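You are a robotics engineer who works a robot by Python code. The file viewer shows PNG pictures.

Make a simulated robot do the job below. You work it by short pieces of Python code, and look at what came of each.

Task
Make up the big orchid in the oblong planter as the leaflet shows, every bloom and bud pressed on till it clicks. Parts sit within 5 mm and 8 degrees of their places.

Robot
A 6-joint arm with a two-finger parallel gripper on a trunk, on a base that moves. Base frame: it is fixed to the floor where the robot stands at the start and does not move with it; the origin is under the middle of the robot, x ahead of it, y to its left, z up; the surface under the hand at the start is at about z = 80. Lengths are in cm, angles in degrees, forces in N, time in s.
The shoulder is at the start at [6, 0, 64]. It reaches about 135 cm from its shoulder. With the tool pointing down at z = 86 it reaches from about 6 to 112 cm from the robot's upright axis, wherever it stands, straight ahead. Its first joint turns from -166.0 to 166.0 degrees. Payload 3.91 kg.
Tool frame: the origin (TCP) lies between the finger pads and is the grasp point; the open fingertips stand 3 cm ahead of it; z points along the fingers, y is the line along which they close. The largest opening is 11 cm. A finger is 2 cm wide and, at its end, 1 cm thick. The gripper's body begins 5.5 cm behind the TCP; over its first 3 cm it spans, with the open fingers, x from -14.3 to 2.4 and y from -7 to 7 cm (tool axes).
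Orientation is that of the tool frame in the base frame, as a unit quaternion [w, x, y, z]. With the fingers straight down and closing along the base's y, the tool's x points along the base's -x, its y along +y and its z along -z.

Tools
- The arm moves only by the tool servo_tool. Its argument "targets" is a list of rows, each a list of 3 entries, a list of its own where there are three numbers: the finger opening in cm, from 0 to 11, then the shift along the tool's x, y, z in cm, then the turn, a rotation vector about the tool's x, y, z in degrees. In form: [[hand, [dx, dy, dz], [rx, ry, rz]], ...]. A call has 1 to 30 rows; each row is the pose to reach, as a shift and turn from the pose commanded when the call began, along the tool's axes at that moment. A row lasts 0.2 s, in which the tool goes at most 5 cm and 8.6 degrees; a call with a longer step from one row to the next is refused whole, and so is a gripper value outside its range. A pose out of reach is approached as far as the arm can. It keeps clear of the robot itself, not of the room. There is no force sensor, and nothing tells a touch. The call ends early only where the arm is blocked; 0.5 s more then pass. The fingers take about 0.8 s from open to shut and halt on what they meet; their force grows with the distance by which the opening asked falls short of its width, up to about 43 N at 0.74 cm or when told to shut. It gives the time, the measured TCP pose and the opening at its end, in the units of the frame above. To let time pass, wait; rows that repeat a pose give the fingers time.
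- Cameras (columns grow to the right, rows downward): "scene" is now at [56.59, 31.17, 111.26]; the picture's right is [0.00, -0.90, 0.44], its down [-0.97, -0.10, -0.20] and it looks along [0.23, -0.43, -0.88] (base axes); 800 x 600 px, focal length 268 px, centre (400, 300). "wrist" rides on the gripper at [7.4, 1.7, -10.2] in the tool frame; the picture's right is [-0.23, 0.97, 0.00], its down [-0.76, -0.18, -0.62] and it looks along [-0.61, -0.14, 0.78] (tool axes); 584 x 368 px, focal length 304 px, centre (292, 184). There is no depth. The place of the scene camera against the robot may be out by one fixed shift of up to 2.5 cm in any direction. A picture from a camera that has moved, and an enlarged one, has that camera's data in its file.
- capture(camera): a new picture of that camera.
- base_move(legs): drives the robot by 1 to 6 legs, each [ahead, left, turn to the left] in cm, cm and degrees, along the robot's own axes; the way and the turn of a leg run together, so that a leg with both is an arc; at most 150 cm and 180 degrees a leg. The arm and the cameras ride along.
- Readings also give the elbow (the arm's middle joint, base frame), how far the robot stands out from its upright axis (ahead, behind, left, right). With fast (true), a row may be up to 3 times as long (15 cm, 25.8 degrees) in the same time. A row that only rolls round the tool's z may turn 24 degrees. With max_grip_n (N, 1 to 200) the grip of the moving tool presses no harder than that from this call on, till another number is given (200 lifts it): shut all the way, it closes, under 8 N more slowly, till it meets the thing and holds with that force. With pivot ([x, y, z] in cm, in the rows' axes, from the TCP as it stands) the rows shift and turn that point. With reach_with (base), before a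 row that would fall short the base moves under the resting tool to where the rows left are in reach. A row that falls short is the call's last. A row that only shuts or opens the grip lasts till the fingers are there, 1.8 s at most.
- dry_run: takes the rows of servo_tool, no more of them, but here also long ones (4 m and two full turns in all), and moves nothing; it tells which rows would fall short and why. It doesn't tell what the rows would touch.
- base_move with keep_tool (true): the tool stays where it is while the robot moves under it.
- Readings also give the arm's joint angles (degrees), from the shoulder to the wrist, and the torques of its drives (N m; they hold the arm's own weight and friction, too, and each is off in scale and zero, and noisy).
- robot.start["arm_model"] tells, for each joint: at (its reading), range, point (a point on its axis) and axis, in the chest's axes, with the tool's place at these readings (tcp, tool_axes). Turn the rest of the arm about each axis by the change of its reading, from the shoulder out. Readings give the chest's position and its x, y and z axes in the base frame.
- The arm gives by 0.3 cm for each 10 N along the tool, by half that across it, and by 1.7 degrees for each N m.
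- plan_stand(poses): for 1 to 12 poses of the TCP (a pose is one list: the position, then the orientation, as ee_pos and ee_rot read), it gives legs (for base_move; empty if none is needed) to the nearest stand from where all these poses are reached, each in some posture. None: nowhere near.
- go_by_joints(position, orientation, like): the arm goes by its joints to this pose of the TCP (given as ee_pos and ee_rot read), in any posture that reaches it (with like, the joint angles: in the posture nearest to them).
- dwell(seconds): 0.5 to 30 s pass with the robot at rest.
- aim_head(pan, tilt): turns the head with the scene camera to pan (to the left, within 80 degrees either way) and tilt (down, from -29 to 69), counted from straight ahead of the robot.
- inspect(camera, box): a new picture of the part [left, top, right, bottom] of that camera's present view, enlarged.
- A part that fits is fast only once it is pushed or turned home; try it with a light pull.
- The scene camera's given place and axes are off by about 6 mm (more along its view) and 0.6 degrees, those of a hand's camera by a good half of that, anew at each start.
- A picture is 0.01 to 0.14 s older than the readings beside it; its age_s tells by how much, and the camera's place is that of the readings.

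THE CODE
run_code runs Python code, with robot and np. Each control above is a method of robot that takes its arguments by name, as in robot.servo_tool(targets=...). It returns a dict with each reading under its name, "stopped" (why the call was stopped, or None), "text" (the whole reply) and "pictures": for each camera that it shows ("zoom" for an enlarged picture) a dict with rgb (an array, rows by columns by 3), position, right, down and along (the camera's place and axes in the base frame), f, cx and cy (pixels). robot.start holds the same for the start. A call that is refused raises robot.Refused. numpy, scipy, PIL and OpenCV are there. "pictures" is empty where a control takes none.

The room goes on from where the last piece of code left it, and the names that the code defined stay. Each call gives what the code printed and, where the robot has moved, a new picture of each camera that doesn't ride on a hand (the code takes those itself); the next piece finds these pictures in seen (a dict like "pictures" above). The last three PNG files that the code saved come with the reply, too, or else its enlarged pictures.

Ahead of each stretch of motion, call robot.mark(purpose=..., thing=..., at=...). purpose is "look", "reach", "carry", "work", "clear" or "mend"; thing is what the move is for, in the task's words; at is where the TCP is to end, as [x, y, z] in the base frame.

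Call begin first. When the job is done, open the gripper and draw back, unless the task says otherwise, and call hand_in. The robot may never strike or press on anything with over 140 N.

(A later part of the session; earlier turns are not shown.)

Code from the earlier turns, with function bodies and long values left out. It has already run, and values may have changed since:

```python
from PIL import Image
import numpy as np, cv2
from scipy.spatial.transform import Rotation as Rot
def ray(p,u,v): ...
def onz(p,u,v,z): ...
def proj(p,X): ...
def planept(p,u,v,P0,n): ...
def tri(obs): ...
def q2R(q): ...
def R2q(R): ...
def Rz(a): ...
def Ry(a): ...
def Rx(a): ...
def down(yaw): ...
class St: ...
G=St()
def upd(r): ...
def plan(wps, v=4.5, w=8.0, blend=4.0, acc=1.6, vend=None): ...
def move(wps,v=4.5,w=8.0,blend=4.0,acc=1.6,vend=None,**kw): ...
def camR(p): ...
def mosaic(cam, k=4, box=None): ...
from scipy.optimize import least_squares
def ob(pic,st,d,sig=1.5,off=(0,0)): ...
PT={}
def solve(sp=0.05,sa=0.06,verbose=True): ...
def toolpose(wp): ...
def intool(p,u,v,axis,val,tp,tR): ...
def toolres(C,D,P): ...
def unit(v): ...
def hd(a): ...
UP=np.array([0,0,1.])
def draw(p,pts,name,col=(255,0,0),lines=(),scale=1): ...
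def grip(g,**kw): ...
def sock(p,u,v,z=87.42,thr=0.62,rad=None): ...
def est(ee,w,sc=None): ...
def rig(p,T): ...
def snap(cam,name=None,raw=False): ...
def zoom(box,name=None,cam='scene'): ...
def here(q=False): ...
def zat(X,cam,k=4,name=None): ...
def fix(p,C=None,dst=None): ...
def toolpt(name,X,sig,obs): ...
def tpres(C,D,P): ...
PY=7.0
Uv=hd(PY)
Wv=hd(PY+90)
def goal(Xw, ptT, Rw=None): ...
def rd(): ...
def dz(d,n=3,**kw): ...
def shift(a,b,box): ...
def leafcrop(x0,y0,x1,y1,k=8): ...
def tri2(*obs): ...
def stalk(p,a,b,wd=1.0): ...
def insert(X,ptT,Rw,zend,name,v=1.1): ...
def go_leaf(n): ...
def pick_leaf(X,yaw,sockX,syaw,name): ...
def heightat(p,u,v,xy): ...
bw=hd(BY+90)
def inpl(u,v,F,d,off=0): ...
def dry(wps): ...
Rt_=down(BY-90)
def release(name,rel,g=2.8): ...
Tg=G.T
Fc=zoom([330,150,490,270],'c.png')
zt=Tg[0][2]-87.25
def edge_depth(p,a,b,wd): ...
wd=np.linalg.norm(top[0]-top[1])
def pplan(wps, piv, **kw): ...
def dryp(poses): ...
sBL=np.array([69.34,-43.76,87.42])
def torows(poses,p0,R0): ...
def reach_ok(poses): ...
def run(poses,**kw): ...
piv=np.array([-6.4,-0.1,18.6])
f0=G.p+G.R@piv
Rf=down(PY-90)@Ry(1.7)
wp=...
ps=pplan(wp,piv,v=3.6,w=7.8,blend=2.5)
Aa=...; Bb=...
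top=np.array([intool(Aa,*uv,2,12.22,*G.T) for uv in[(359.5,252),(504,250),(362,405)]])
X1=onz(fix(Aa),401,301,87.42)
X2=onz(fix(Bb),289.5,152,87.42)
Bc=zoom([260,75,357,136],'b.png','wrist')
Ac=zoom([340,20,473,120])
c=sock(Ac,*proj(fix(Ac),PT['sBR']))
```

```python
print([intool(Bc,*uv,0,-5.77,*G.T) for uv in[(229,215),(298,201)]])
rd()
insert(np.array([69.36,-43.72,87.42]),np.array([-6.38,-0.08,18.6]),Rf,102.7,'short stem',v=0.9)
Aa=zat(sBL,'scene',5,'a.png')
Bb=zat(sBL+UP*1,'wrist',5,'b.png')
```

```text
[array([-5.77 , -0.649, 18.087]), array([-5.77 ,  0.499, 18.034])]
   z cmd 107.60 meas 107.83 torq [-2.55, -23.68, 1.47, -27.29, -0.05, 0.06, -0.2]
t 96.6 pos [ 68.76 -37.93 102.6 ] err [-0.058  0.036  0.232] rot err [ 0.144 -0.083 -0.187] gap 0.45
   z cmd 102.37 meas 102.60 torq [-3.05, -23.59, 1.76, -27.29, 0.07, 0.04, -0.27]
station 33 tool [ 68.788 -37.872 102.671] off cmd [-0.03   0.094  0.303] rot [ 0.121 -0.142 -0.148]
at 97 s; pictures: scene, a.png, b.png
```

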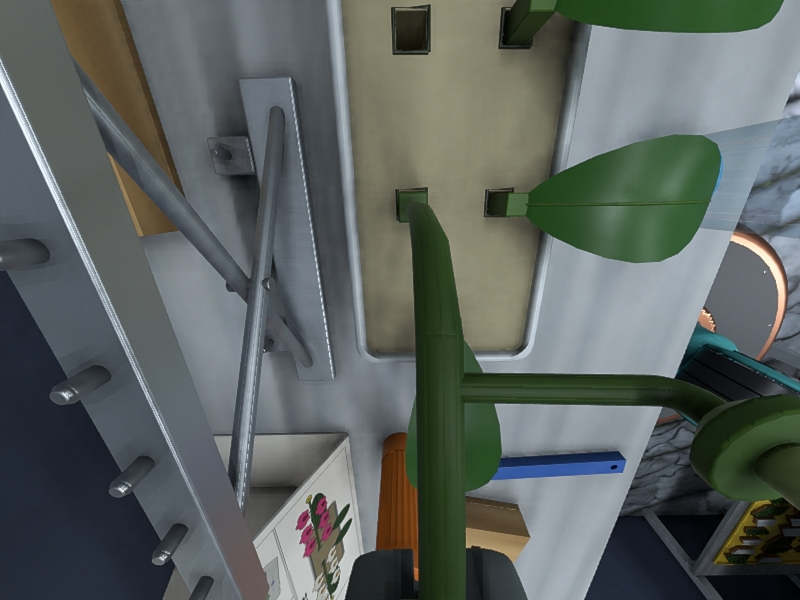

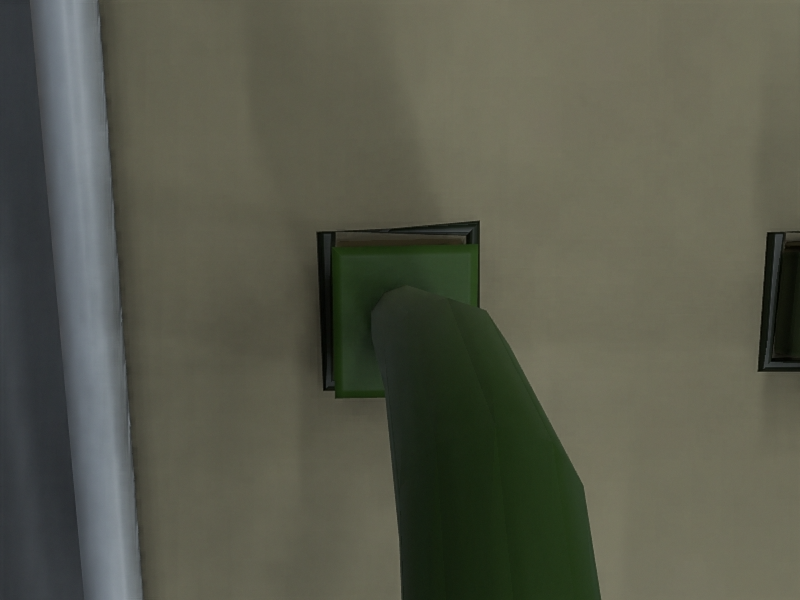

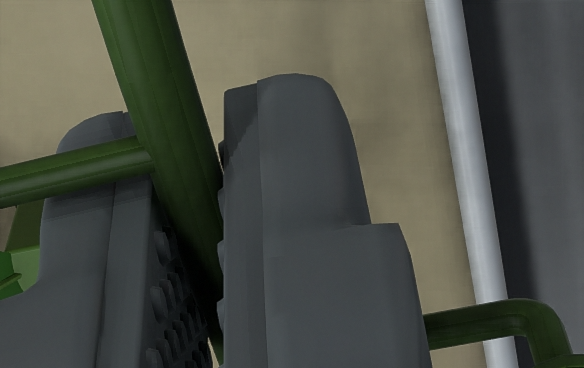

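```python
dz(-0.85,3);rd();here()
Aa=zat(sBL,'scene',5,'a.png')
print('foot top z',(G.tp+G.tR@[-6.19,-.05,12.22]))
```

```text
t 97.5 pos [ 68.82 -37.84 102.31] err [0.002 0.126 0.792] rot err [-0.007 -0.256 -0.104] gap 0.45
   z cmd 101.52 meas 102.31 torq [-1.49, -18.4, 1.08, -21.31, -0.17, 0.04, -0.11]
station 34 tool [ 68.791 -37.839 102.265] off cmd [-0.027  0.127  0.747] rot [-0.074 -0.255 -0.109]
foot top z [ 69.516 -43.655  89.884]
at 97 s; pictures: scene, a.png
```

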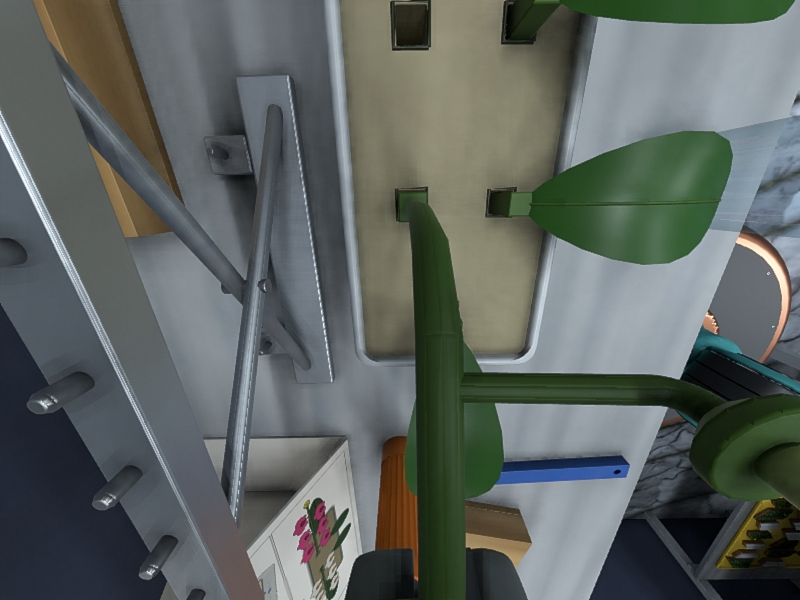

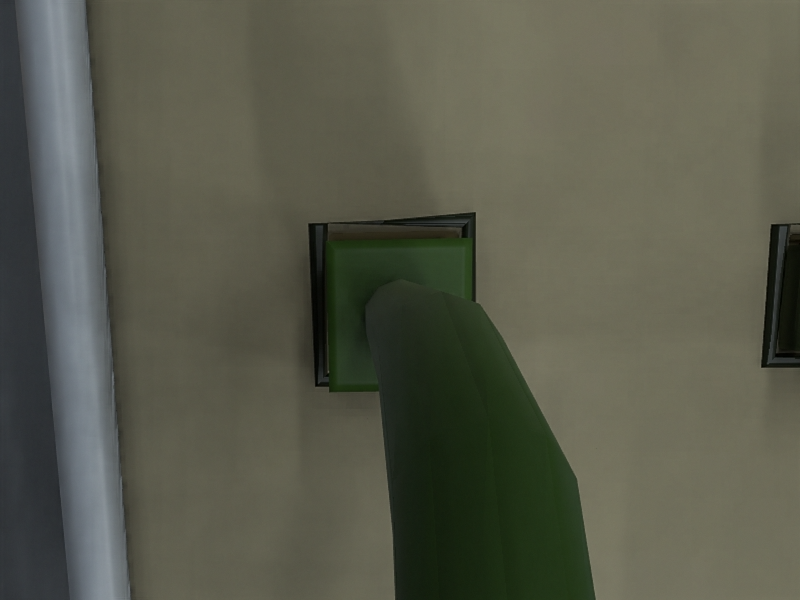

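```python
robot.mark(purpose='clear',thing='short stem',at=[68.8,-37.8,110])
run([(G.p+UP*0.4,G.R,0)]);grip(1.6)
Gt=np.array([91.97,-46.63,0])+0.75*bw
pa=G.p.copy()
move([(pa+UP*3,None,None)],v=1.5,vend=1.5)
robot.mark(purpose='reach',thing='tall stem',at=[Gt[0],Gt[1],103.5])
move([(pa+UP*9,None,None),([80,-46,112],Rt_,2.0),(np.r_[Gt[:2],111.5],None,None),(np.r_[Gt[:2],108.0],None,None)],blend=2.5)
here()
Xb=Gt+1.3*bw+UP*103.1
Aa=zat(Xb-UP*1.5,'scene',2,'a.png');Bb=zat(Xb,'wrist',2,'b.png')
```

```text
t 98.0 pos [ 68.81 -37.84 102.17] err [-0.008  0.126  0.252] rot err [ 0.221  0.003 -0.262] gap 0.45
t 98.6 pos [ 68.83 -37.88 102.14] err [0.012 0.086 0.222] rot err [ 0.297  0.089 -0.261] gap 1.6
t 99.7 pos [ 68.8  -38.07 105.28] err [-0.018 -0.104  0.362] rot err [ 0.297  0.089 -0.261] gap 1.6
t 102.3 pos [ 92.11 -45.99 108.26] err [ 0.262 -0.1    0.26 ] rot err [ 0.236  0.101 -0.317] gap 1.99
station 35 tool [ 92.071 -45.963 108.324] off cmd [ 0.223 -0.073  0.324] rot [ 0.266  0.022 -0.162]
at 102 s; pictures: scene, a.png, b.png
```

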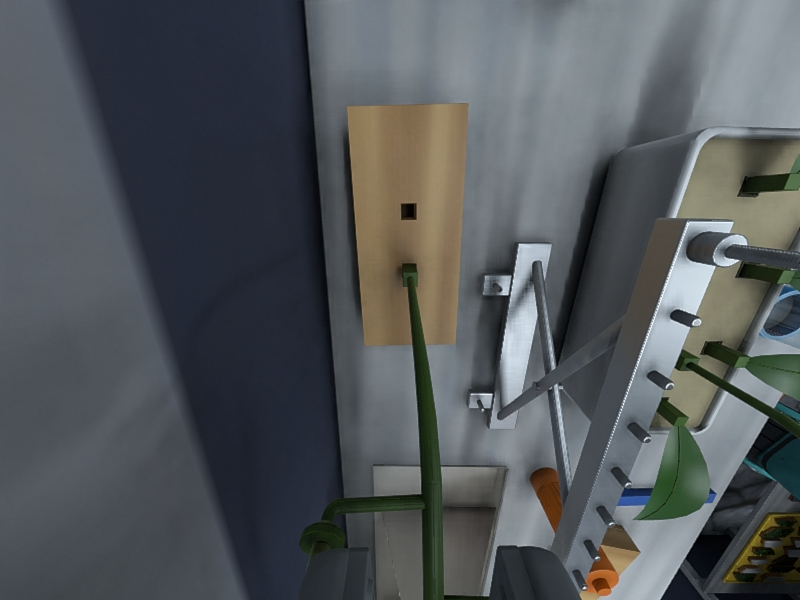

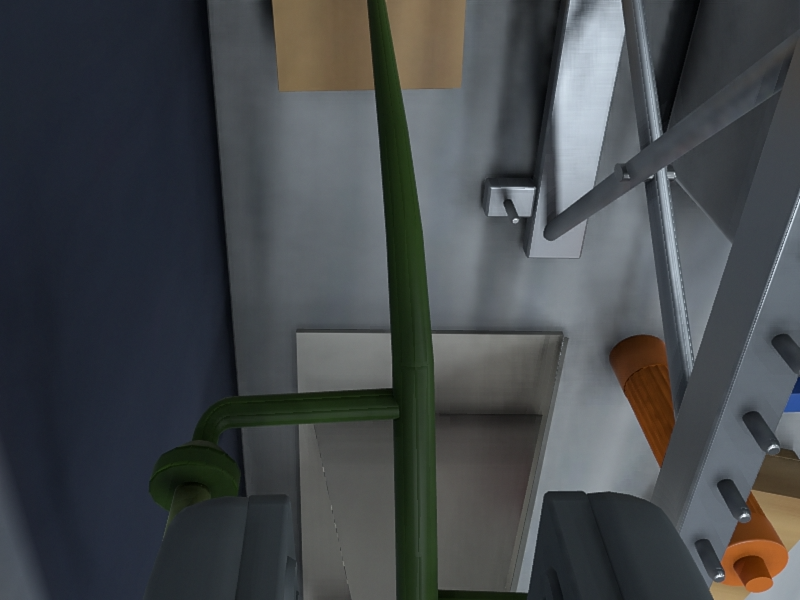

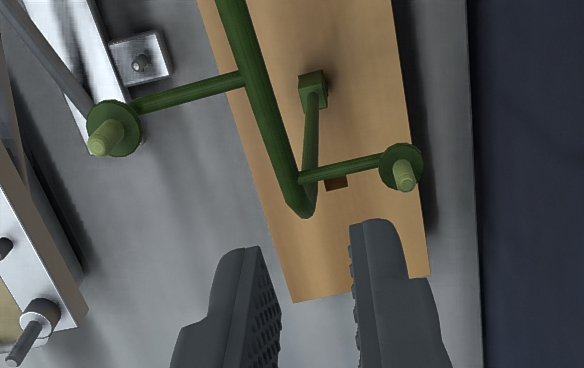

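```python
b1,e=tri2((Aa,414,403),(Bb,290,180));print(b1,e,G.tR.T@(b1-G.tp))
b2,e=tri2((Aa,417,603),(Bb,257,76));print(b2,e,G.tR.T@(b2-G.tp))
Fa=zat(np.array([91.97,-46.63,87.25]),'scene',6,'a.png');Fb=zat(np.array([91.97,-46.63,87.25]),'wrist',6,'b.png')
```

```text
[ 91.559 -44.562 102.968] [0.0, 0.0] [ 1.44  -0.282  5.362]
[ 91.136 -41.87  103.854] [0.01, 0.01] [ 4.169 -0.267  4.49 ]
at 102 s; pictures: a.png, b.png
```

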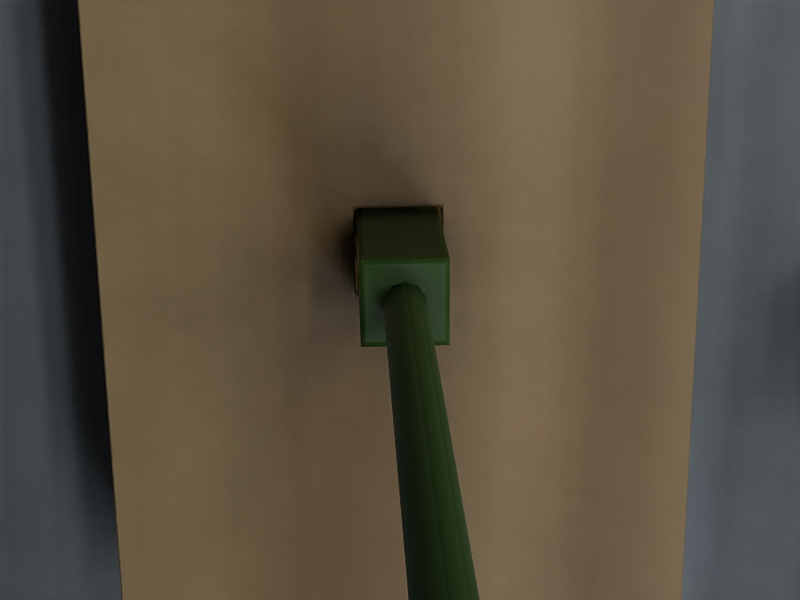

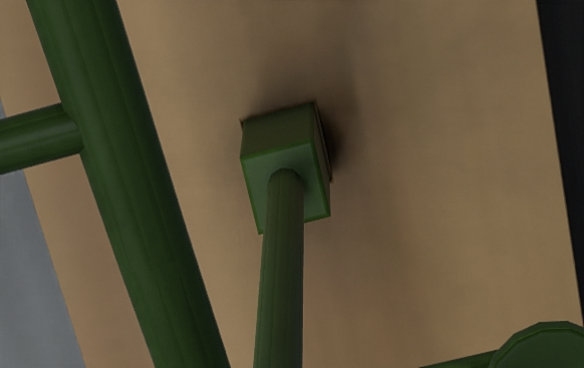

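```python
Ft,e=tri2((Fa,405,302),(Fb,286,187));print(Ft,e,G.tR.T@(Ft-G.tp))
p,R=goal(b1,np.array([1.5,0,0.6]),down(9.4-90))
move([(p+UP*2.8,R,1.6),(p,None,1.5)],v=1.5,blend=0.8)
grip(0);here();Tg=G.T;print('foot in tool',G.tR.T@(Ft-G.tp),'b1',G.tR.T@(b1-G.tp))
sBR=np.array([70.18,-50.66,87.42])
robot.mark(purpose='carry',thing='tall stem',at=[70.3,-51.3,106.3])
move([(G.p+UP*5.5,None,None)],v=1.6);rd();here()
ft=Tg[1].T@(Ft-Tg[0])
Fa=zat(G.tp+G.tR@(ft+[0,0,3]),'scene',5,'a.png');Fb=zat(G.tp+G.tR@(ft+[0,0,3]),'wrist',5,'b.png')
```

```text
[ 91.897 -46.625  87.403] [0.0, 0.0] [-0.723 -0.286 20.918]
t 103.6 pos [ 91.71 -46.   103.52] err [ 0.129 -0.031  0.275] rot err [0.266 0.022 0.005] gap 1.57
t 104.2 pos [ 91.6  -45.96 103.54] err [0.019 0.009 0.295] rot err [0.105 0.009 0.005] gap 0.46
station 36 tool [ 91.624 -45.931 103.556] off cmd [0.043 0.038 0.312] rot [ 0.08  -0.004 -0.004]
foot in tool [-0.676  0.155 16.156] b1 [1.363 0.164 0.583]
t 105.7 pos [ 91.52 -46.02 108.99] err [-0.061 -0.051  0.245] rot err [0.179 0.096 0.005] gap 0.46
   z cmd 108.74 meas 108.99 torq [-2.38, -42.53, 1.09, -25.56, 0.07, 0.15, -0.16]
station 37 tool [ 91.541 -45.992 109.003] off cmd [-0.041 -0.023  0.259] rot [0.225 0.149 0.027]
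at 106 s; pictures: scene, a.png, b.png
```

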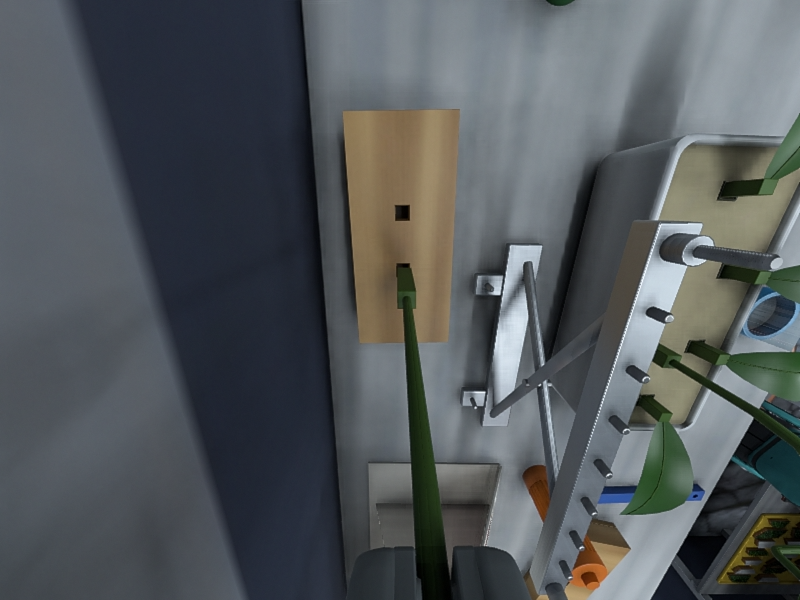

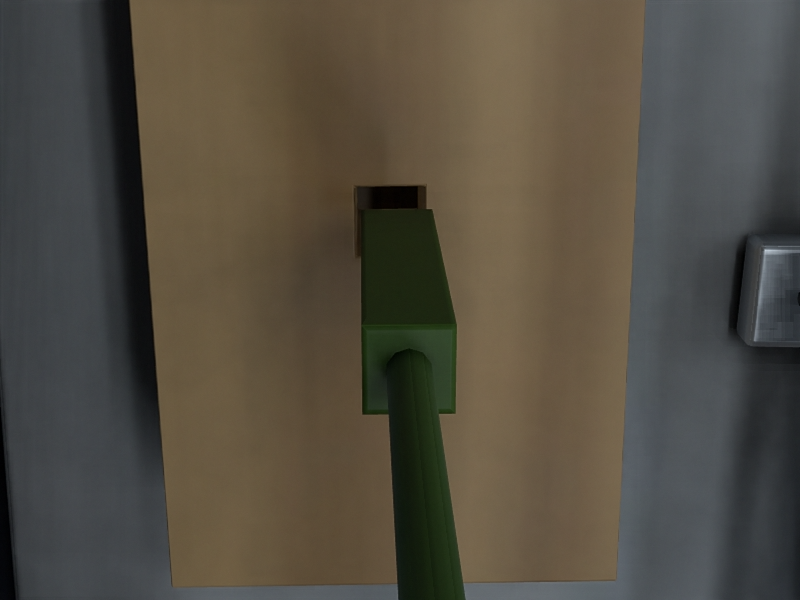

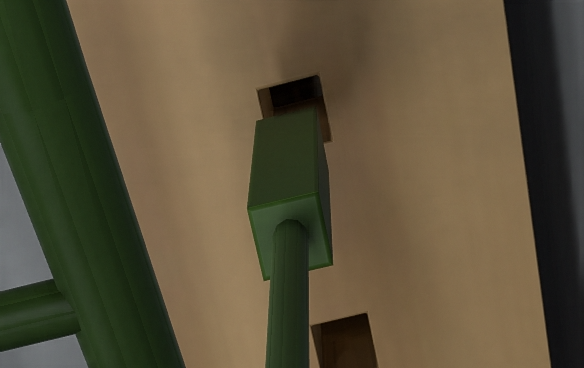

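```python
def T2W(X,T=None):
    T=T or G.T;return T[0]+T[1]@np.asarray(X,float)
def W2T(X,T=None):
    T=T or G.T;return T[1].T@(np.asarray(X,float)-T[0])
def fitfoot(items,x0):
    f=lambda x:np.ravel([proj(fix(p),T2W(x[:3]+Rz(x[3])@np.array([a,b,0]),p['ee']))-uv for p,(a,b),uv in items])
    so=least_squares(f,np.r_[x0,0]);return so.x,np.abs(so.fun).max()
h=0.6
tp_,e=fitfoot([(Fa,(-h,h),(362,324)),(Fa,(-h,-h),(456.5,323)),(Fa,(h,h),(362,414.5)),(Fa,(h,-h),(456,413.5)),(Fb,(h,-h),(247,208)),(Fb,(h,h),(318,192)),(Fb,(-h,h),(333,265))],ft);print(tp_,e)
bt_,e=fitfoot([(Fa,(-h,h),(361,209.5)),(Fa,(-h,-h),(432.5,209)),(Fb,(h,-h),(257,121)),(Fb,(h,h),(315,109))],ft+[0,0,6]);print(bt_,e)
ax=unit(bt_[:3]-tp_[:3]);print(np.degrees(ax[:2]))
def align(ax,yaw,twist=0):
    # tool orientation that makes the tool-fixed axis ax point straight down
    return down(yaw)@Rz(-twist)@Rot.align_vectors([[0,0,1]],[ax])[0].as_matrix()
piv=bt_[:3]+0.5*ax;f0=G.p+G.R@piv;print(f0)
Rf=align(ax,PY+90)
wp=[(f0+[-2,-0.5,4],None,None),(np.r_[86,-48,94.5],down(-65),None),(np.r_[83,-48.3,98.3],down(-35),None),(np.r_[76,-48.5,98.8],down(35),None),(np.r_[sBR[:2],97],Rf,None),(sBR+UP*1.3,None,None)]
ps=pplan(wp,piv,v=3.8,w=7.8,blend=2.0);reach_ok(ps)
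for p,R,g in ps[::2]: print(p,p+R@piv,p+R@[19.3,0,1.0],p+R@[15.3,-2.8,0])
```

```text
[-0.671  0.116 16.175  0.707] 1.1678717091923545
[-0.794  0.168 22.123  0.857] 1.8003771223415015
[-1.191  0.5  ]
[ 91.893 -46.839  86.125]
28 every row is in reach
[ 90.981 -46.119 109.945] [ 91.293 -46.989  87.326] [ 87.775 -27.092 108.855] [ 85.678 -31.497 109.875]
[ 87.648 -46.876 114.813] [ 88.054 -47.651  92.192] [ 82.052 -28.408 113.766] [ 80.532 -33.045 114.777]
[ 84.687 -47.486 118.056] [ 85.263 -48.074  95.433] [ 74.356 -31.184 117.056] [ 74.132 -36.062 118.056]
[ 83.    -47.817 120.021] [ 83.712 -48.229  97.398] [ 68.685 -34.872 119.021] [ 69.774 -39.631 120.021]
[ 81.365 -48.117 120.983] [ 82.161 -48.324  98.36 ] [ 64.109 -39.472 119.983] [ 66.431 -43.767 120.983]
[ 79.787 -48.382 121.094] [ 80.61  -48.368  98.471] [ 60.849 -44.666 120.094] [ 64.235 -48.184 121.094]
[ 78.27  -48.646 121.205] [ 79.059 -48.413  98.581] [ 59.027 -50.13  120.205] [ 63.231 -52.614 121.205]
[ 76.81  -48.893 121.315] [ 77.508 -48.457  98.692] [ 58.665 -55.469 120.315] [ 63.38  -56.738 121.315]
[ 75.409 -49.148 121.376] [ 75.965 -48.545  98.753] [ 59.684 -60.337 120.378] [ 64.566 -60.3   121.378]
[ 74.114 -49.652 120.964] [ 74.504 -49.055  98.337] [ 61.953 -64.644 120.046] [ 66.647 -63.296 121.041]
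[ 72.817 -50.142 120.517] [ 73.048 -49.596  97.887] [ 65.107 -67.845 119.698] [ 69.269 -65.285 120.681]
[ 71.5   -50.591 120.07 ] [ 71.592 -50.136  97.437] [ 68.805 -69.715 119.361] [ 72.131 -66.131 120.325]
[ 70.283 -50.962 118.981] [ 70.268 -50.627  96.346] [ 72.644 -70.134 118.383] [ 74.925 -65.804 119.324]
[ 70.195 -50.995 112.706] [ 70.18 -50.66  90.07] [ 72.556 -70.167 112.107] [ 74.837 -65.836 113.048]
at 106 s; pictures: scene
```

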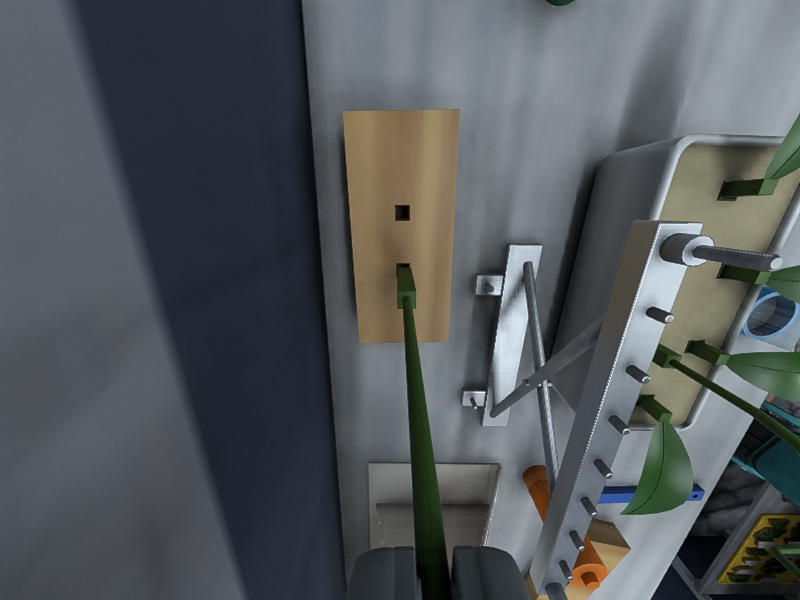

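```python
run(ps);here()
Fa=zat(sBR+UP*3,'scene',4,'a.png');Fb=zat(sBR+UP*3,'wrist',5,'b.png');Image.fromarray(G.W['rgb']).save('c.png')
print(proj(fix(Fa),sBR),proj(fix(Fb),sBR),proj(fix(Fa),T2W(tp_[:3])),proj(fix(Fb),T2W(tp_[:3])))
```

```text
t 111.8 pos [ 70.08 -51.05 111.58] err [-0.115 -0.055  0.224] rot err [-0.057  0.    -0.106] gap 0.46
station 38 tool [ 70.11  -51.111 111.604] off cmd [-0.086 -0.116  0.249] rot [-0.081  0.008 -0.123]
[396.441 257.304] [292.772 146.321] [395.554 404.776] [293.391 251.612]
at 112 s; pictures: scene, a.png, b.png, c.png
```

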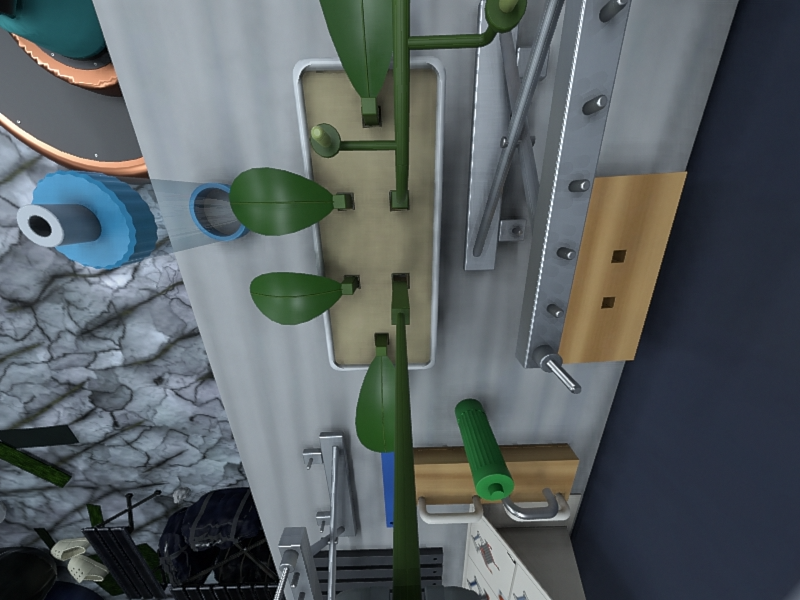

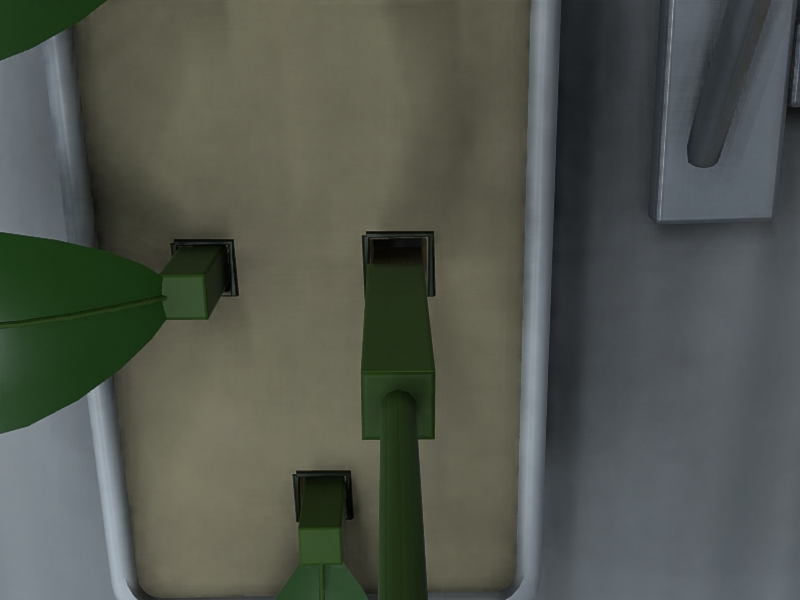

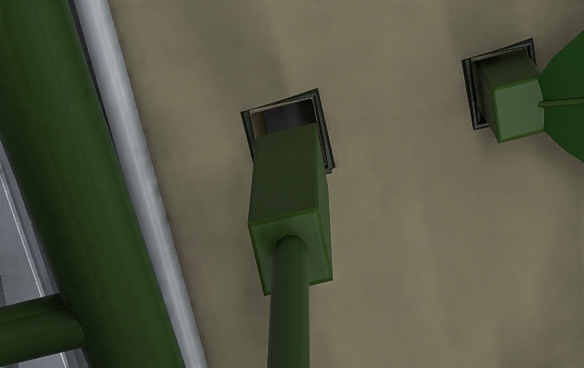

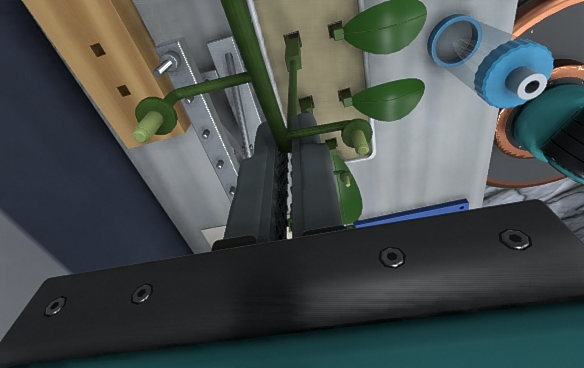

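```python
tp_,e=fitfoot([(Fa,(-h,h),(361.5,372)),(Fa,(-h,-h),(434.5,372)),(Fa,(h,h),(362,438)),(Fa,(h,-h),(435,438)),(Fb,(h,-h),(248,224)),(Fb,(h,h),(318,207)),(Fb,(-h,h),(333,280))],ft);print(tp_,e)
bt_,e=fitfoot([(Fa,(-h,h),(367,264)),(Fa,(-h,-h),(423,264)),(Fb,(h,-h),(255,138)),(Fb,(h,h),(315,124))],ft+[0,0,6]);print(bt_,e)
ax=unit(bt_[:3]-tp_[:3]);print(np.degrees(ax[:2]))
X,e=tri2((Fa,398.5,264),(Fb,288.5,142));print(X,e,W2T(X))
X[2]=87.42
rd()
zend=89.85+tp_[2]-0.3
insert(X,bt_[:3]+0.5*ax,align(ax,PY+90),zend,'tall stem',v=1.0)
print('foot top',T2W(tp_[:3]))
Fa=zat(sBR+UP*1,'scene',5,'a.png')
```

```text
[-0.665  0.071 16.164  0.842] 1.5657861368884483
[-0.782  0.102 22.113  0.441] 0.8407326187256103
[-1.13   0.293]
[ 70.247 -50.779  87.541] [0.01, 0.01] [-0.846  0.027 24.051]
   z cmd 111.36 meas 111.58 torq [-1.84, -28.46, 1.17, -26.23, 0.21, 0.09, -0.13]
t 113.7 pos [ 70.37 -51.02 106.23] err [ 0.007 -0.012  0.765] rot err [-0.239 -0.452 -0.224] gap 0.46
   z cmd 105.47 meas 106.23 torq [-3.41, -19.65, 1.92, -16.09, 0.7, 0.62, -0.21]
station 39 tool [ 70.321 -51.014 106.24 ] off cmd [-0.042 -0.006  0.775] rot [-0.183 -0.282 -0.253]
foot top [ 70.373 -50.698  90.065]
at 114 s; pictures: scene, a.png
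```

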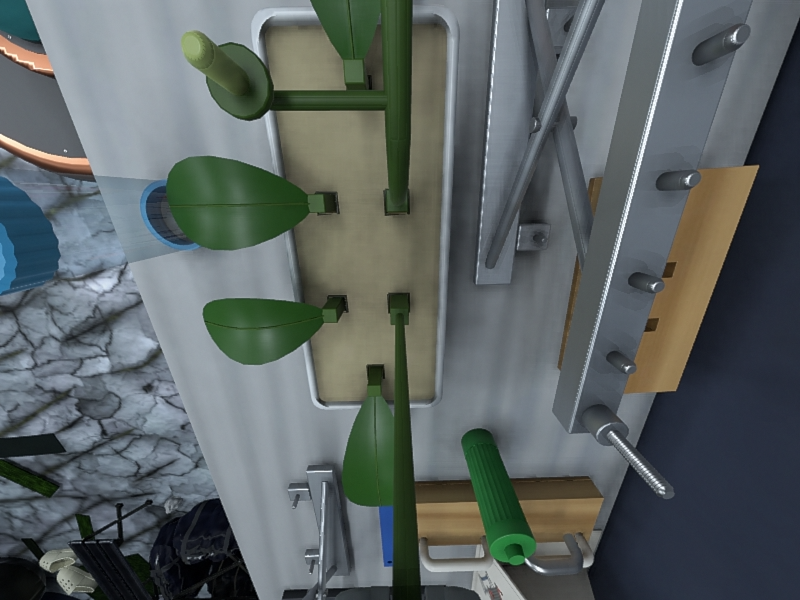

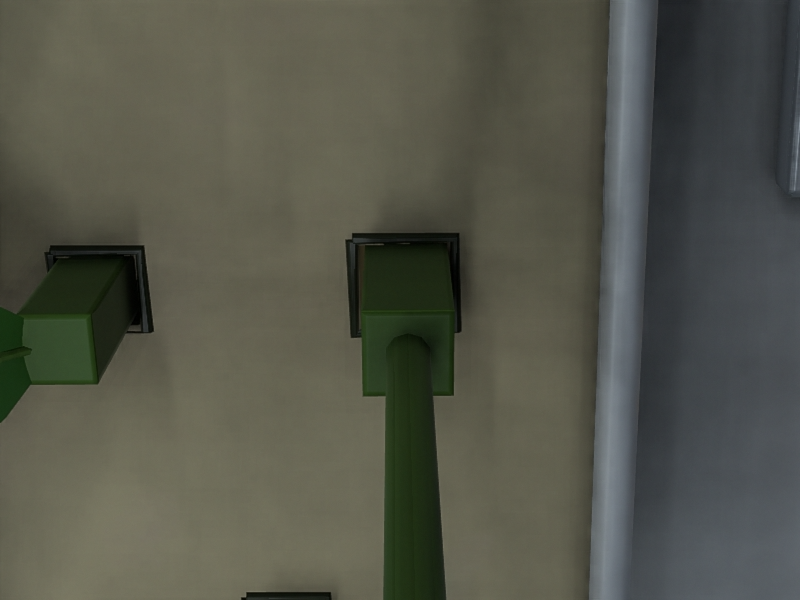

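```python
robot.mark(purpose='clear',thing='tall stem',at=[69,-42,117])
run([(G.p+UP*0.45,G.R,0)]);grip(1.6)
pa=G.p.copy()
move([(pa+UP*4,None,None)],v=1.8,vend=1.8)
move([(pa+UP*9,None,None),([68.5,-38,117],down(PY+90),6.0)],blend=2.5)
here()
MS=mosaic('scene',2);MW=mosaic('wrist',2,(0,0,584,280))
Image.fromarray(MS['rgb'][:,400:1200]).save('a.png');Image.fromarray(MW['rgb'][:560]).save('b.png')
```

```text
t 114.2 pos [ 70.35 -51.12 106.32] err [-0.013 -0.112  0.405] rot err [ 0.13   0.14  -0.152] gap 0.46
t 114.8 pos [ 70.48 -51.1  106.15] err [ 0.117 -0.092  0.235] rot err [ 0.13   0.14  -0.152] gap 1.59
t 115.9 pos [ 70.48 -51.04 110.26] err [ 0.117 -0.032  0.345] rot err [ 0.13   0.14  -0.152] gap 1.59
t 117.8 pos [ 68.51 -38.1  117.39] err [ 0.01 -0.1   0.39] rot err [ 0.086 -0.076 -0.105] gap 6.0
station 40 tool [ 68.51  -38.132 117.383] off cmd [ 0.01  -0.132  0.383] rot [ 0.075 -0.015 -0.174]
at 118 s; pictures: scene, a.png, b.png
```

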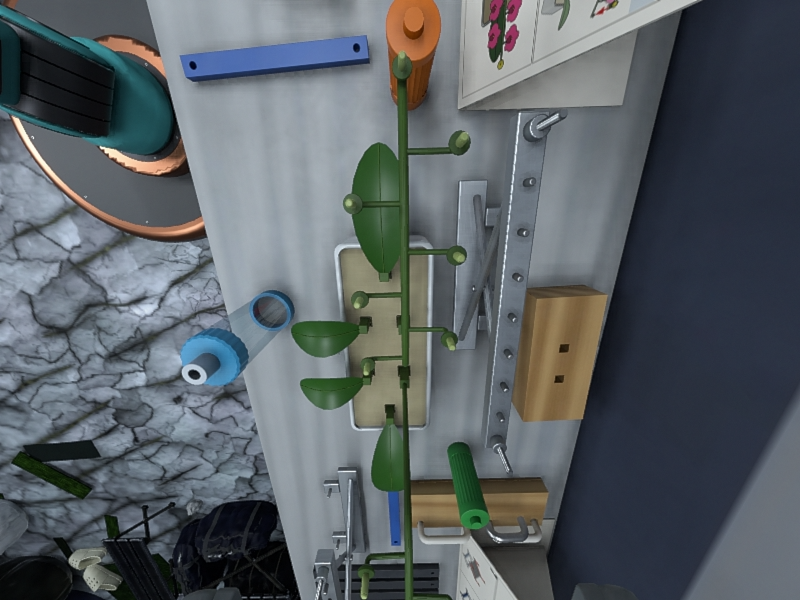

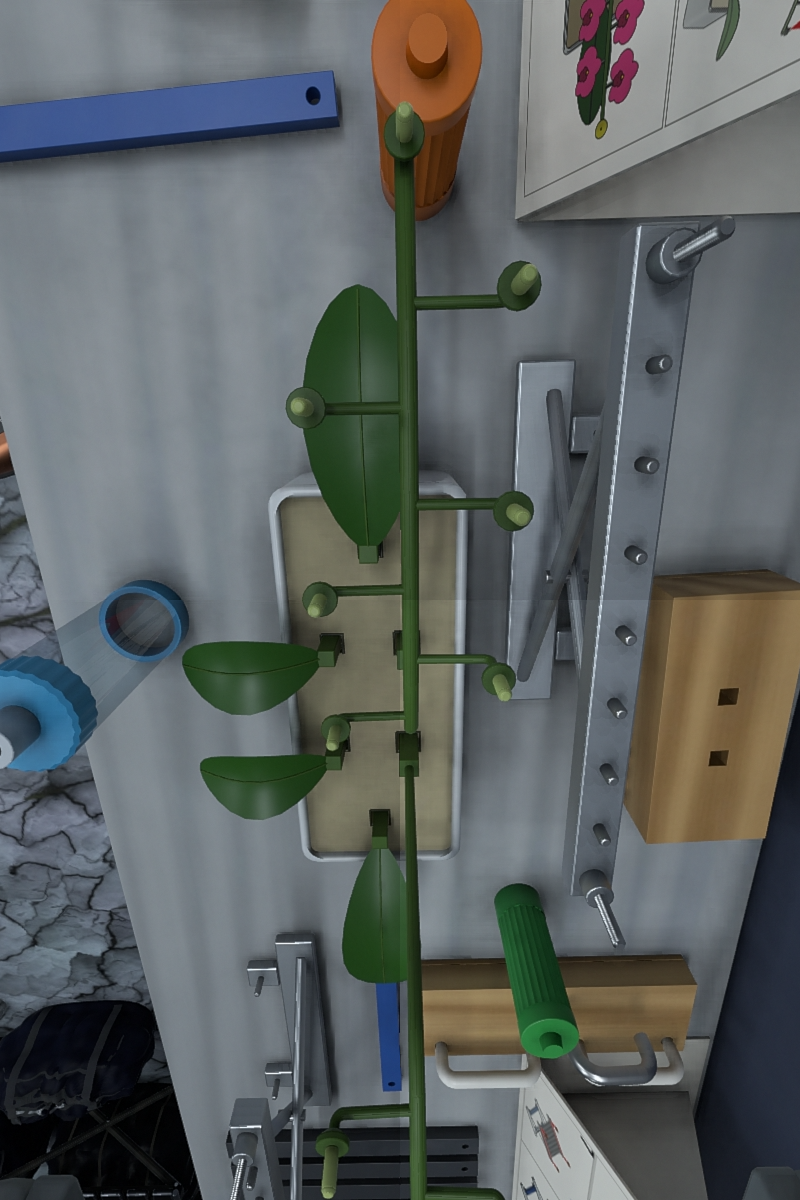

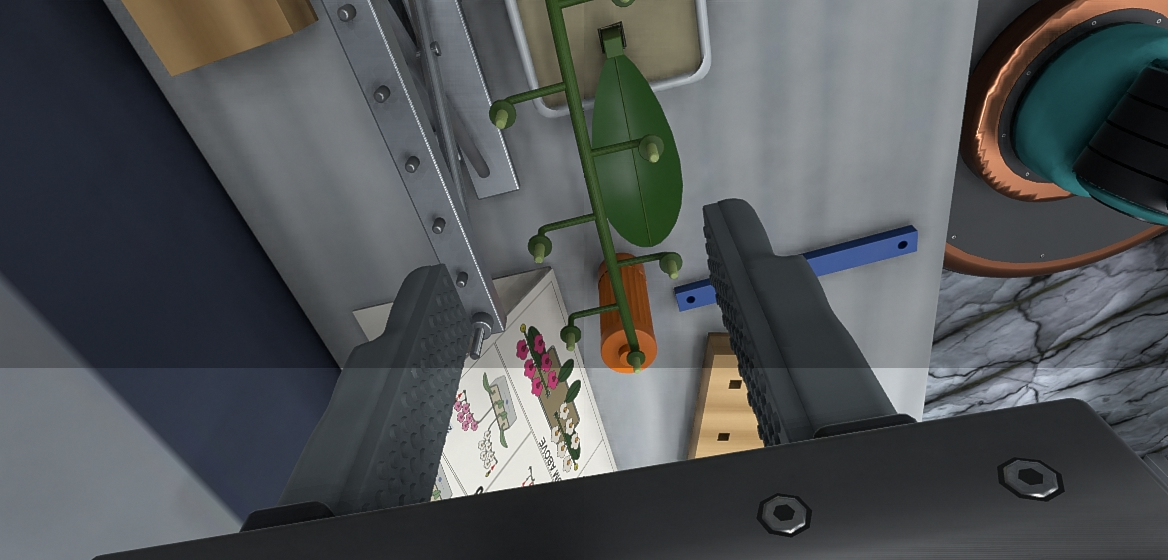

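```python
PEG={}
for n,a,b in [('wb1',(903,694),(501,122)),('wf2',(715,611),(655,156)),('wb2',(921,516),(539,258)),('wf3',(700,406),(675,274)),('wb3',(930,272),(571,346)),('wbud',(805,109),(638,369))]:
    X,e=tri2((MS,*a),(MW,*b));PEG[n]=X;d=X-sBL;print(n,X,e,round(d@Uv,2),round(d@Wv,2))
PEG['wf1']=onz(fix(MS),734,745,101.0);d=PEG['wf1']-sBL;print(PEG['wf1'],d@Uv,d@Wv)
print(onz(fix(MS),729,1192,107.5))
robot.mark(purpose='reach',thing='white bloom',at=[62,36,103])
move([([65,-15,115],None,None),([62,22,107],None,None),([62,34,103],None,6.5)],blend=5)
here()
MS=mosaic('scene',4,(0,0,800,450));MW=mosaic('wrist',4,(0,0,584,270));MSb,MWb=MS,MW
Image.fromarray(G.W['rgb']).save('b.png');Image.fromarray(MS['rgb'][:1500,700:2500]).resize((1200,1000),Image.LANCZOS).save('a.png')
```

```text
wb1 [ 71.578 -38.49  102.795] [0.01, 0.01] 2.86 4.96
wf2 [ 65.729 -36.42  102.665] [0.02, 0.02] -2.69 7.72
wb2 [ 70.954 -32.942 103.66 ] [0.01, 0.01] 2.92 10.54
wf3 [ 65.071 -30.886 102.683] [0.04, 0.04] -2.67 13.3
wb3 [ 70.338 -27.397 102.758] [0.03, 0.03] 2.98 16.12
wbud [ 67.04  -23.652 100.44 ] [0.02, 0.02] 0.17 20.24
[ 66.447 -42.062 101.   ] -2.6649065206583376 2.0383874798972372
[ 67.739 -53.904 107.5  ]
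t 123.0 pos [ 61.83  34.02 103.59] err [-0.17  0.02  0.59] rot err [ 0.076  0.086 -0.191] gap 6.48
station 41 tool [ 61.879  34.014 103.617] off cmd [-0.121  0.014  0.617] rot [ 0.079  0.049 -0.233]
at 123 s; pictures: scene, b.png, a.png
```

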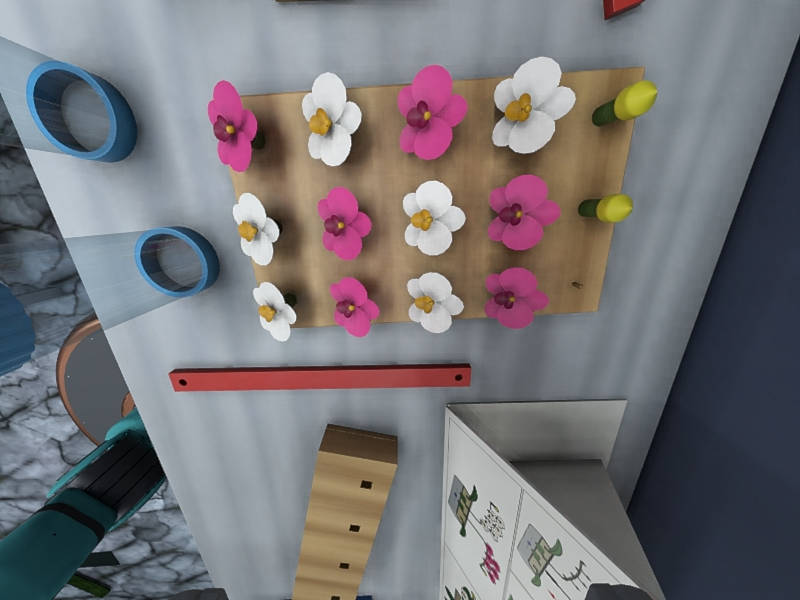

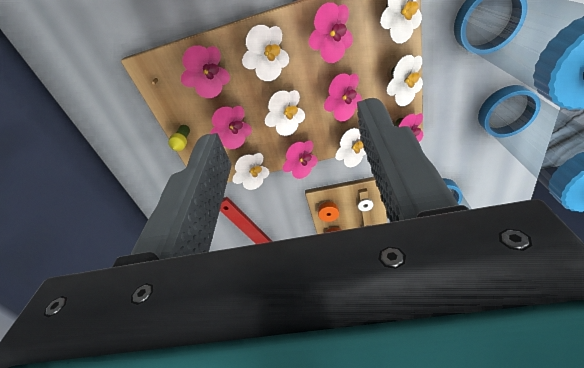

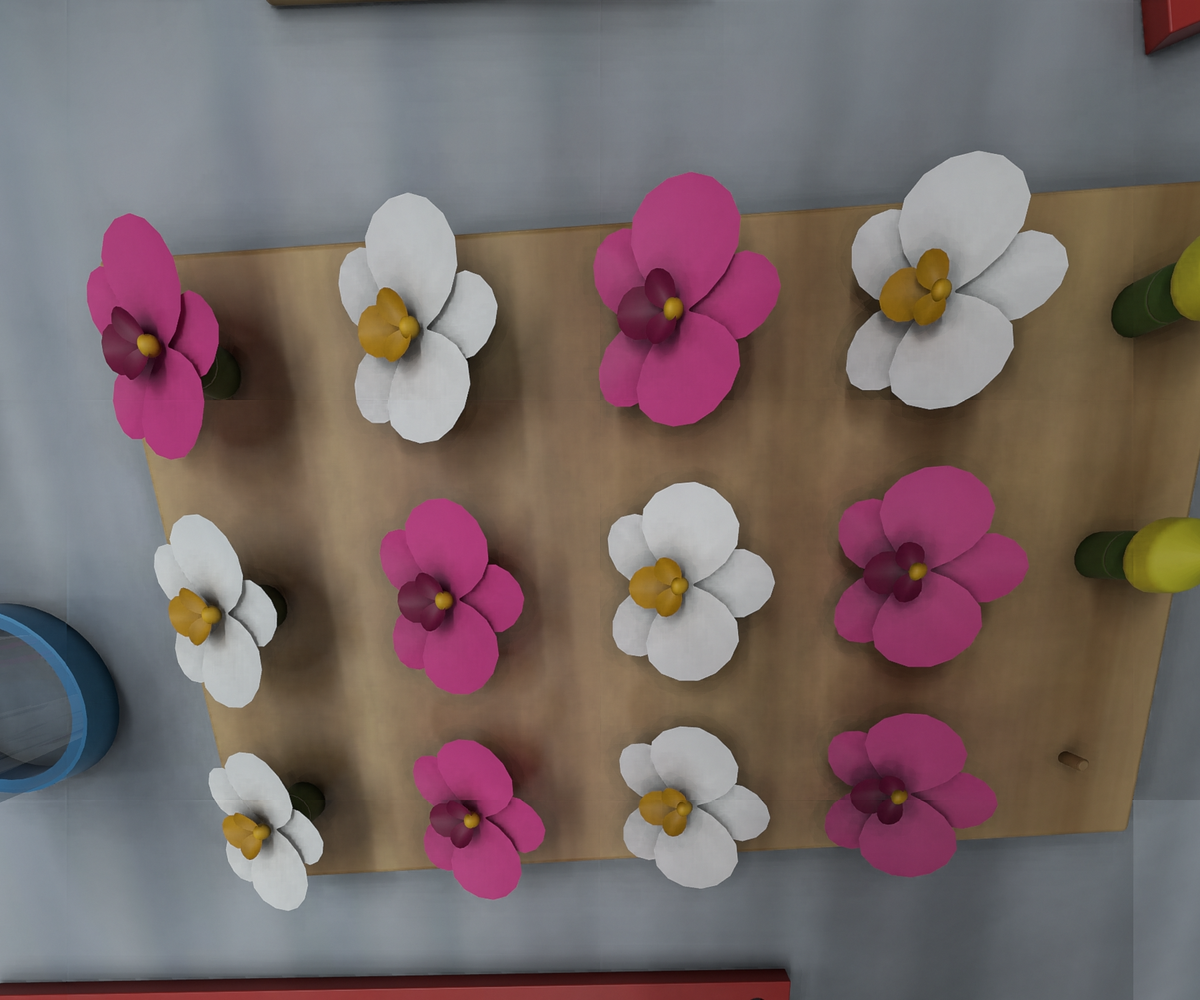

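```python
Ba=zoom([368,252,501,352],'a.png');Bb=zoom([217,22,314,83],'b.png','wrist')
Image.fromarray(cv2.resize(Bb['rgb'],None,fx=1.6,fy=1.6,interpolation=cv2.INTER_CUBIC)).save('b.png')
Bc=zoom([215,262,348,362],'c.png')
print('rings',tri2((G.S,172,261),(G.W,494,20)),tri2((G.S,71,111),(G.W,511,113)))
print('peg',tri2((G.S,579,287),(G.W,153,82)),'corner',tri2((G.S,597,311),(G.W,121,59)))
```

```text
rings (array([42.228, 35.033, 80.785]), [0.06, 0.06]) (array([37.55 , 45.241, 81.156]), [0.17, 0.17])
peg (array([76.576, 36.511, 81.959]), [0.05, 0.05]) corner (array([79.529, 34.211, 80.918]), [0.07, 0.07])
at 123 s; pictures: a.png, b.png, c.png
```

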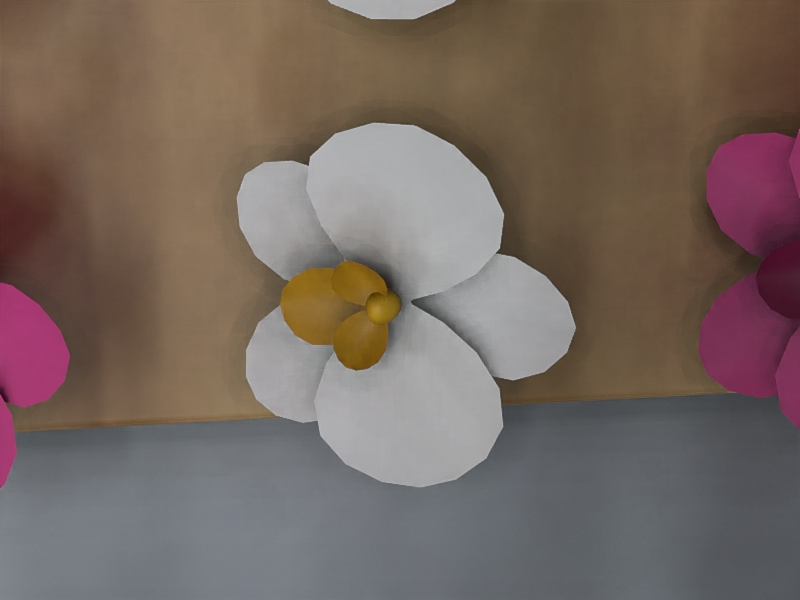

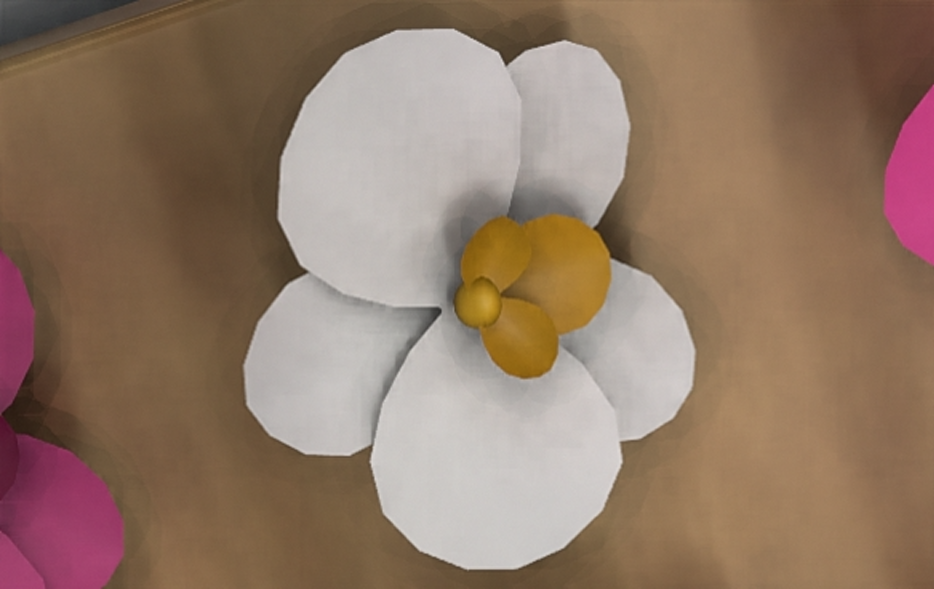

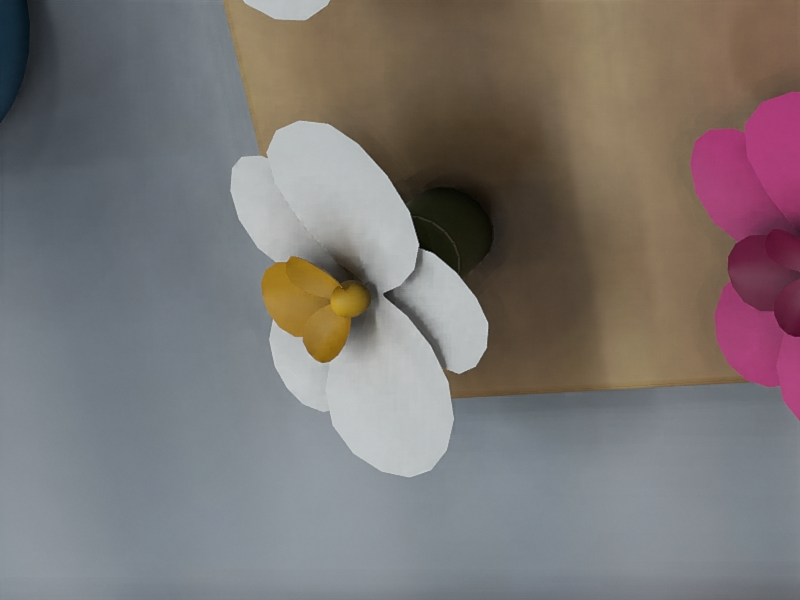

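```python
K={}
for n,a,b in [('notch',(412,302),(440,308)),('col',(383,307),(478,303)),('dors',(576,327),(244,372)),('latL',(393,123),(490,569)),('latR',(420,487),(425,29)),('lowL',(237,203),(695,355)),('lowR',(246,368),(630,125)),('lip',(280,305),(611,272)),('latLb',(504,215),(371,462)),('latRb',(503,425),(279,190))]:
    X,e=tri2((Ba,*a),(Bb,b[0]/1.6,b[1]/1.6));K[n]=X;print(n,X,e)
BRD=np.degrees(np.arctan2(*(onz(fix(G.S),597,311,80.95)-onz(fix(G.S),300,327,80.95))[1::-1]));print(BRD)
u_,w_=hd(BRD),hd(BRD+90)
pegE=np.array([76.53,36.53,80.95]);ax0=pegE-2*6.0*u_
for n in K: d=K[n]-K['notch'];print(n,np.array([d@u_,d@w_,d[2]]))
print('tube foot',onz(fix(Bc),446,231,80.95),onz(fix(G.S),576,285.5,80.95),onz(fix(G.S),586,208,80.95),onz(fix(G.S),602,116,80.95))
print([onz(fix(G.S),u,v,K['col'][2]) for u,v in[(273.5,313),(348.5,310),(431.5,304),(512,299),(253,230),(341,225),(429,219),(518,215),(230,129),(327,123),(427,116),(526,109)]])
```

```text
notch [64.538 34.628 83.849] [0.0, 0.0]
col [64.148 34.581 84.016] [0.01, 0.01]
dors [66.433 34.775 84.649] [0.04, 0.04]
latL [64.175 37.035 84.197] [0.27, 0.27]
latR [64.562 32.198 84.296] [0.37, 0.37]
lowL [62.18  35.54  83.198] [0.0, 0.0]
lowR [62.528 33.33  83.429] [0.0, 0.0]
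lip [62.84  34.463 83.977] [0.01, 0.01]
latLb [65.477 35.945 83.993] [0.02, 0.02]
latRb [65.797 33.278 84.446] [0.04, 0.04]
9.038377745142729
notch [0. 0. 0.]
col [-0.393  0.015  0.167]
dors [ 1.895 -0.152  0.801]
latL [0.02  2.435 0.348]
latR [-0.358 -2.403  0.448]
lowL [-2.185  1.271 -0.65 ]
lowR [-2.189 -0.965 -0.419]
lip [-1.702  0.104  0.128]
latLb [1.134 1.154 0.144]
latRb [ 1.031 -1.53   0.597]
tube foot [52.007 32.502 80.95 ] [76.94  36.376 80.95 ] [75.707 42.677 80.95 ] [74.8   48.845 80.95 ]
[array([51.98 , 32.551, 84.016]), array([57.79 , 33.381, 84.016]), array([64.139, 34.512, 84.016]), array([70.221, 35.527, 84.016]), array([50.905, 38.759, 84.016]), array([57.042, 39.711, 84.016]), array([63.1  , 40.719, 84.016]), array([69.176, 41.59 , 84.016]), array([49.976, 44.834, 84.016]), array([56.013, 45.762, 84.016]), array([62.154, 46.75 , 84.016]), array([68.147, 47.718, 84.016])]
at 123 s; pictures: none, as the robot has not moved
```

```python
BRD=9.1;u_,w_=hd(BRD),hd(BRD+90)
B00=np.array([52.0,32.5,80.95])
def BP(i,j): return B00+6.2*(i*u_+j*w_)
print('palm',[intool(G.W,u,v,2,-5.5,*G.T) for u,v in[(47,278),(540,199)]])
Xb=BP(2,0)
robot.mark(purpose='reach',thing='white bloom',at=list(Xb+0.17*u_+UP*4.8))
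p,R=goal(Xb+0.17*u_+UP*8.2,np.zeros(3),down(BRD+90))
move([(p+UP*4,R,5.0),(p,None,5.0)],blend=2)
here()
Ba2=zat(Xb+UP*2,'scene',2.4,'a.png');Bb2=zat(Xb+UP*3,'wrist',3,'b.png')
Image.fromarray(cv2.resize(Bb2['rgb'],None,fx=1.6,fy=1.6,interpolation=cv2.INTER_CUBIC)).save('b.png')
MS42=mosaic('scene',2);MW42=mosaic('wrist',3,(0,0,584,240))
```

```text
palm [array([ 2.322, -5.366, -5.5  ]), array([ 2.3  ,  5.432, -5.5  ])]
t 124.6 pos [64.41 34.61 89.18] err [-0.122  0.136  0.647] rot err [ 0.016 -0.197 -0.088] gap 4.96
station 42 tool [64.384 34.476 89.235] off cmd [-0.148  0.003  0.702] rot [-0.027 -0.137 -0.027]
Traceback (most recent call last):
  File "code75", line 12, in <module>
    MS42=mosaic('scene',2);MW42=mosaic('wrist',3,(0,0,584,240))
                                ~~~~~~^^^^^^^^^^^^^^^^^^^^^^^^^
  File "code13", line 14, in mosaic
    big[y*k:(y+th)*k,x*k:(x+tw)*k]=z['rgb']
    ~~~^^^^^^^^^^^^^^^^^^^^^^^^^^^
ValueError: could not broadcast input array from shape (368,584,3) into shape (366,582,3)
at 125 s; pictures: scene, a.png, b.png
```

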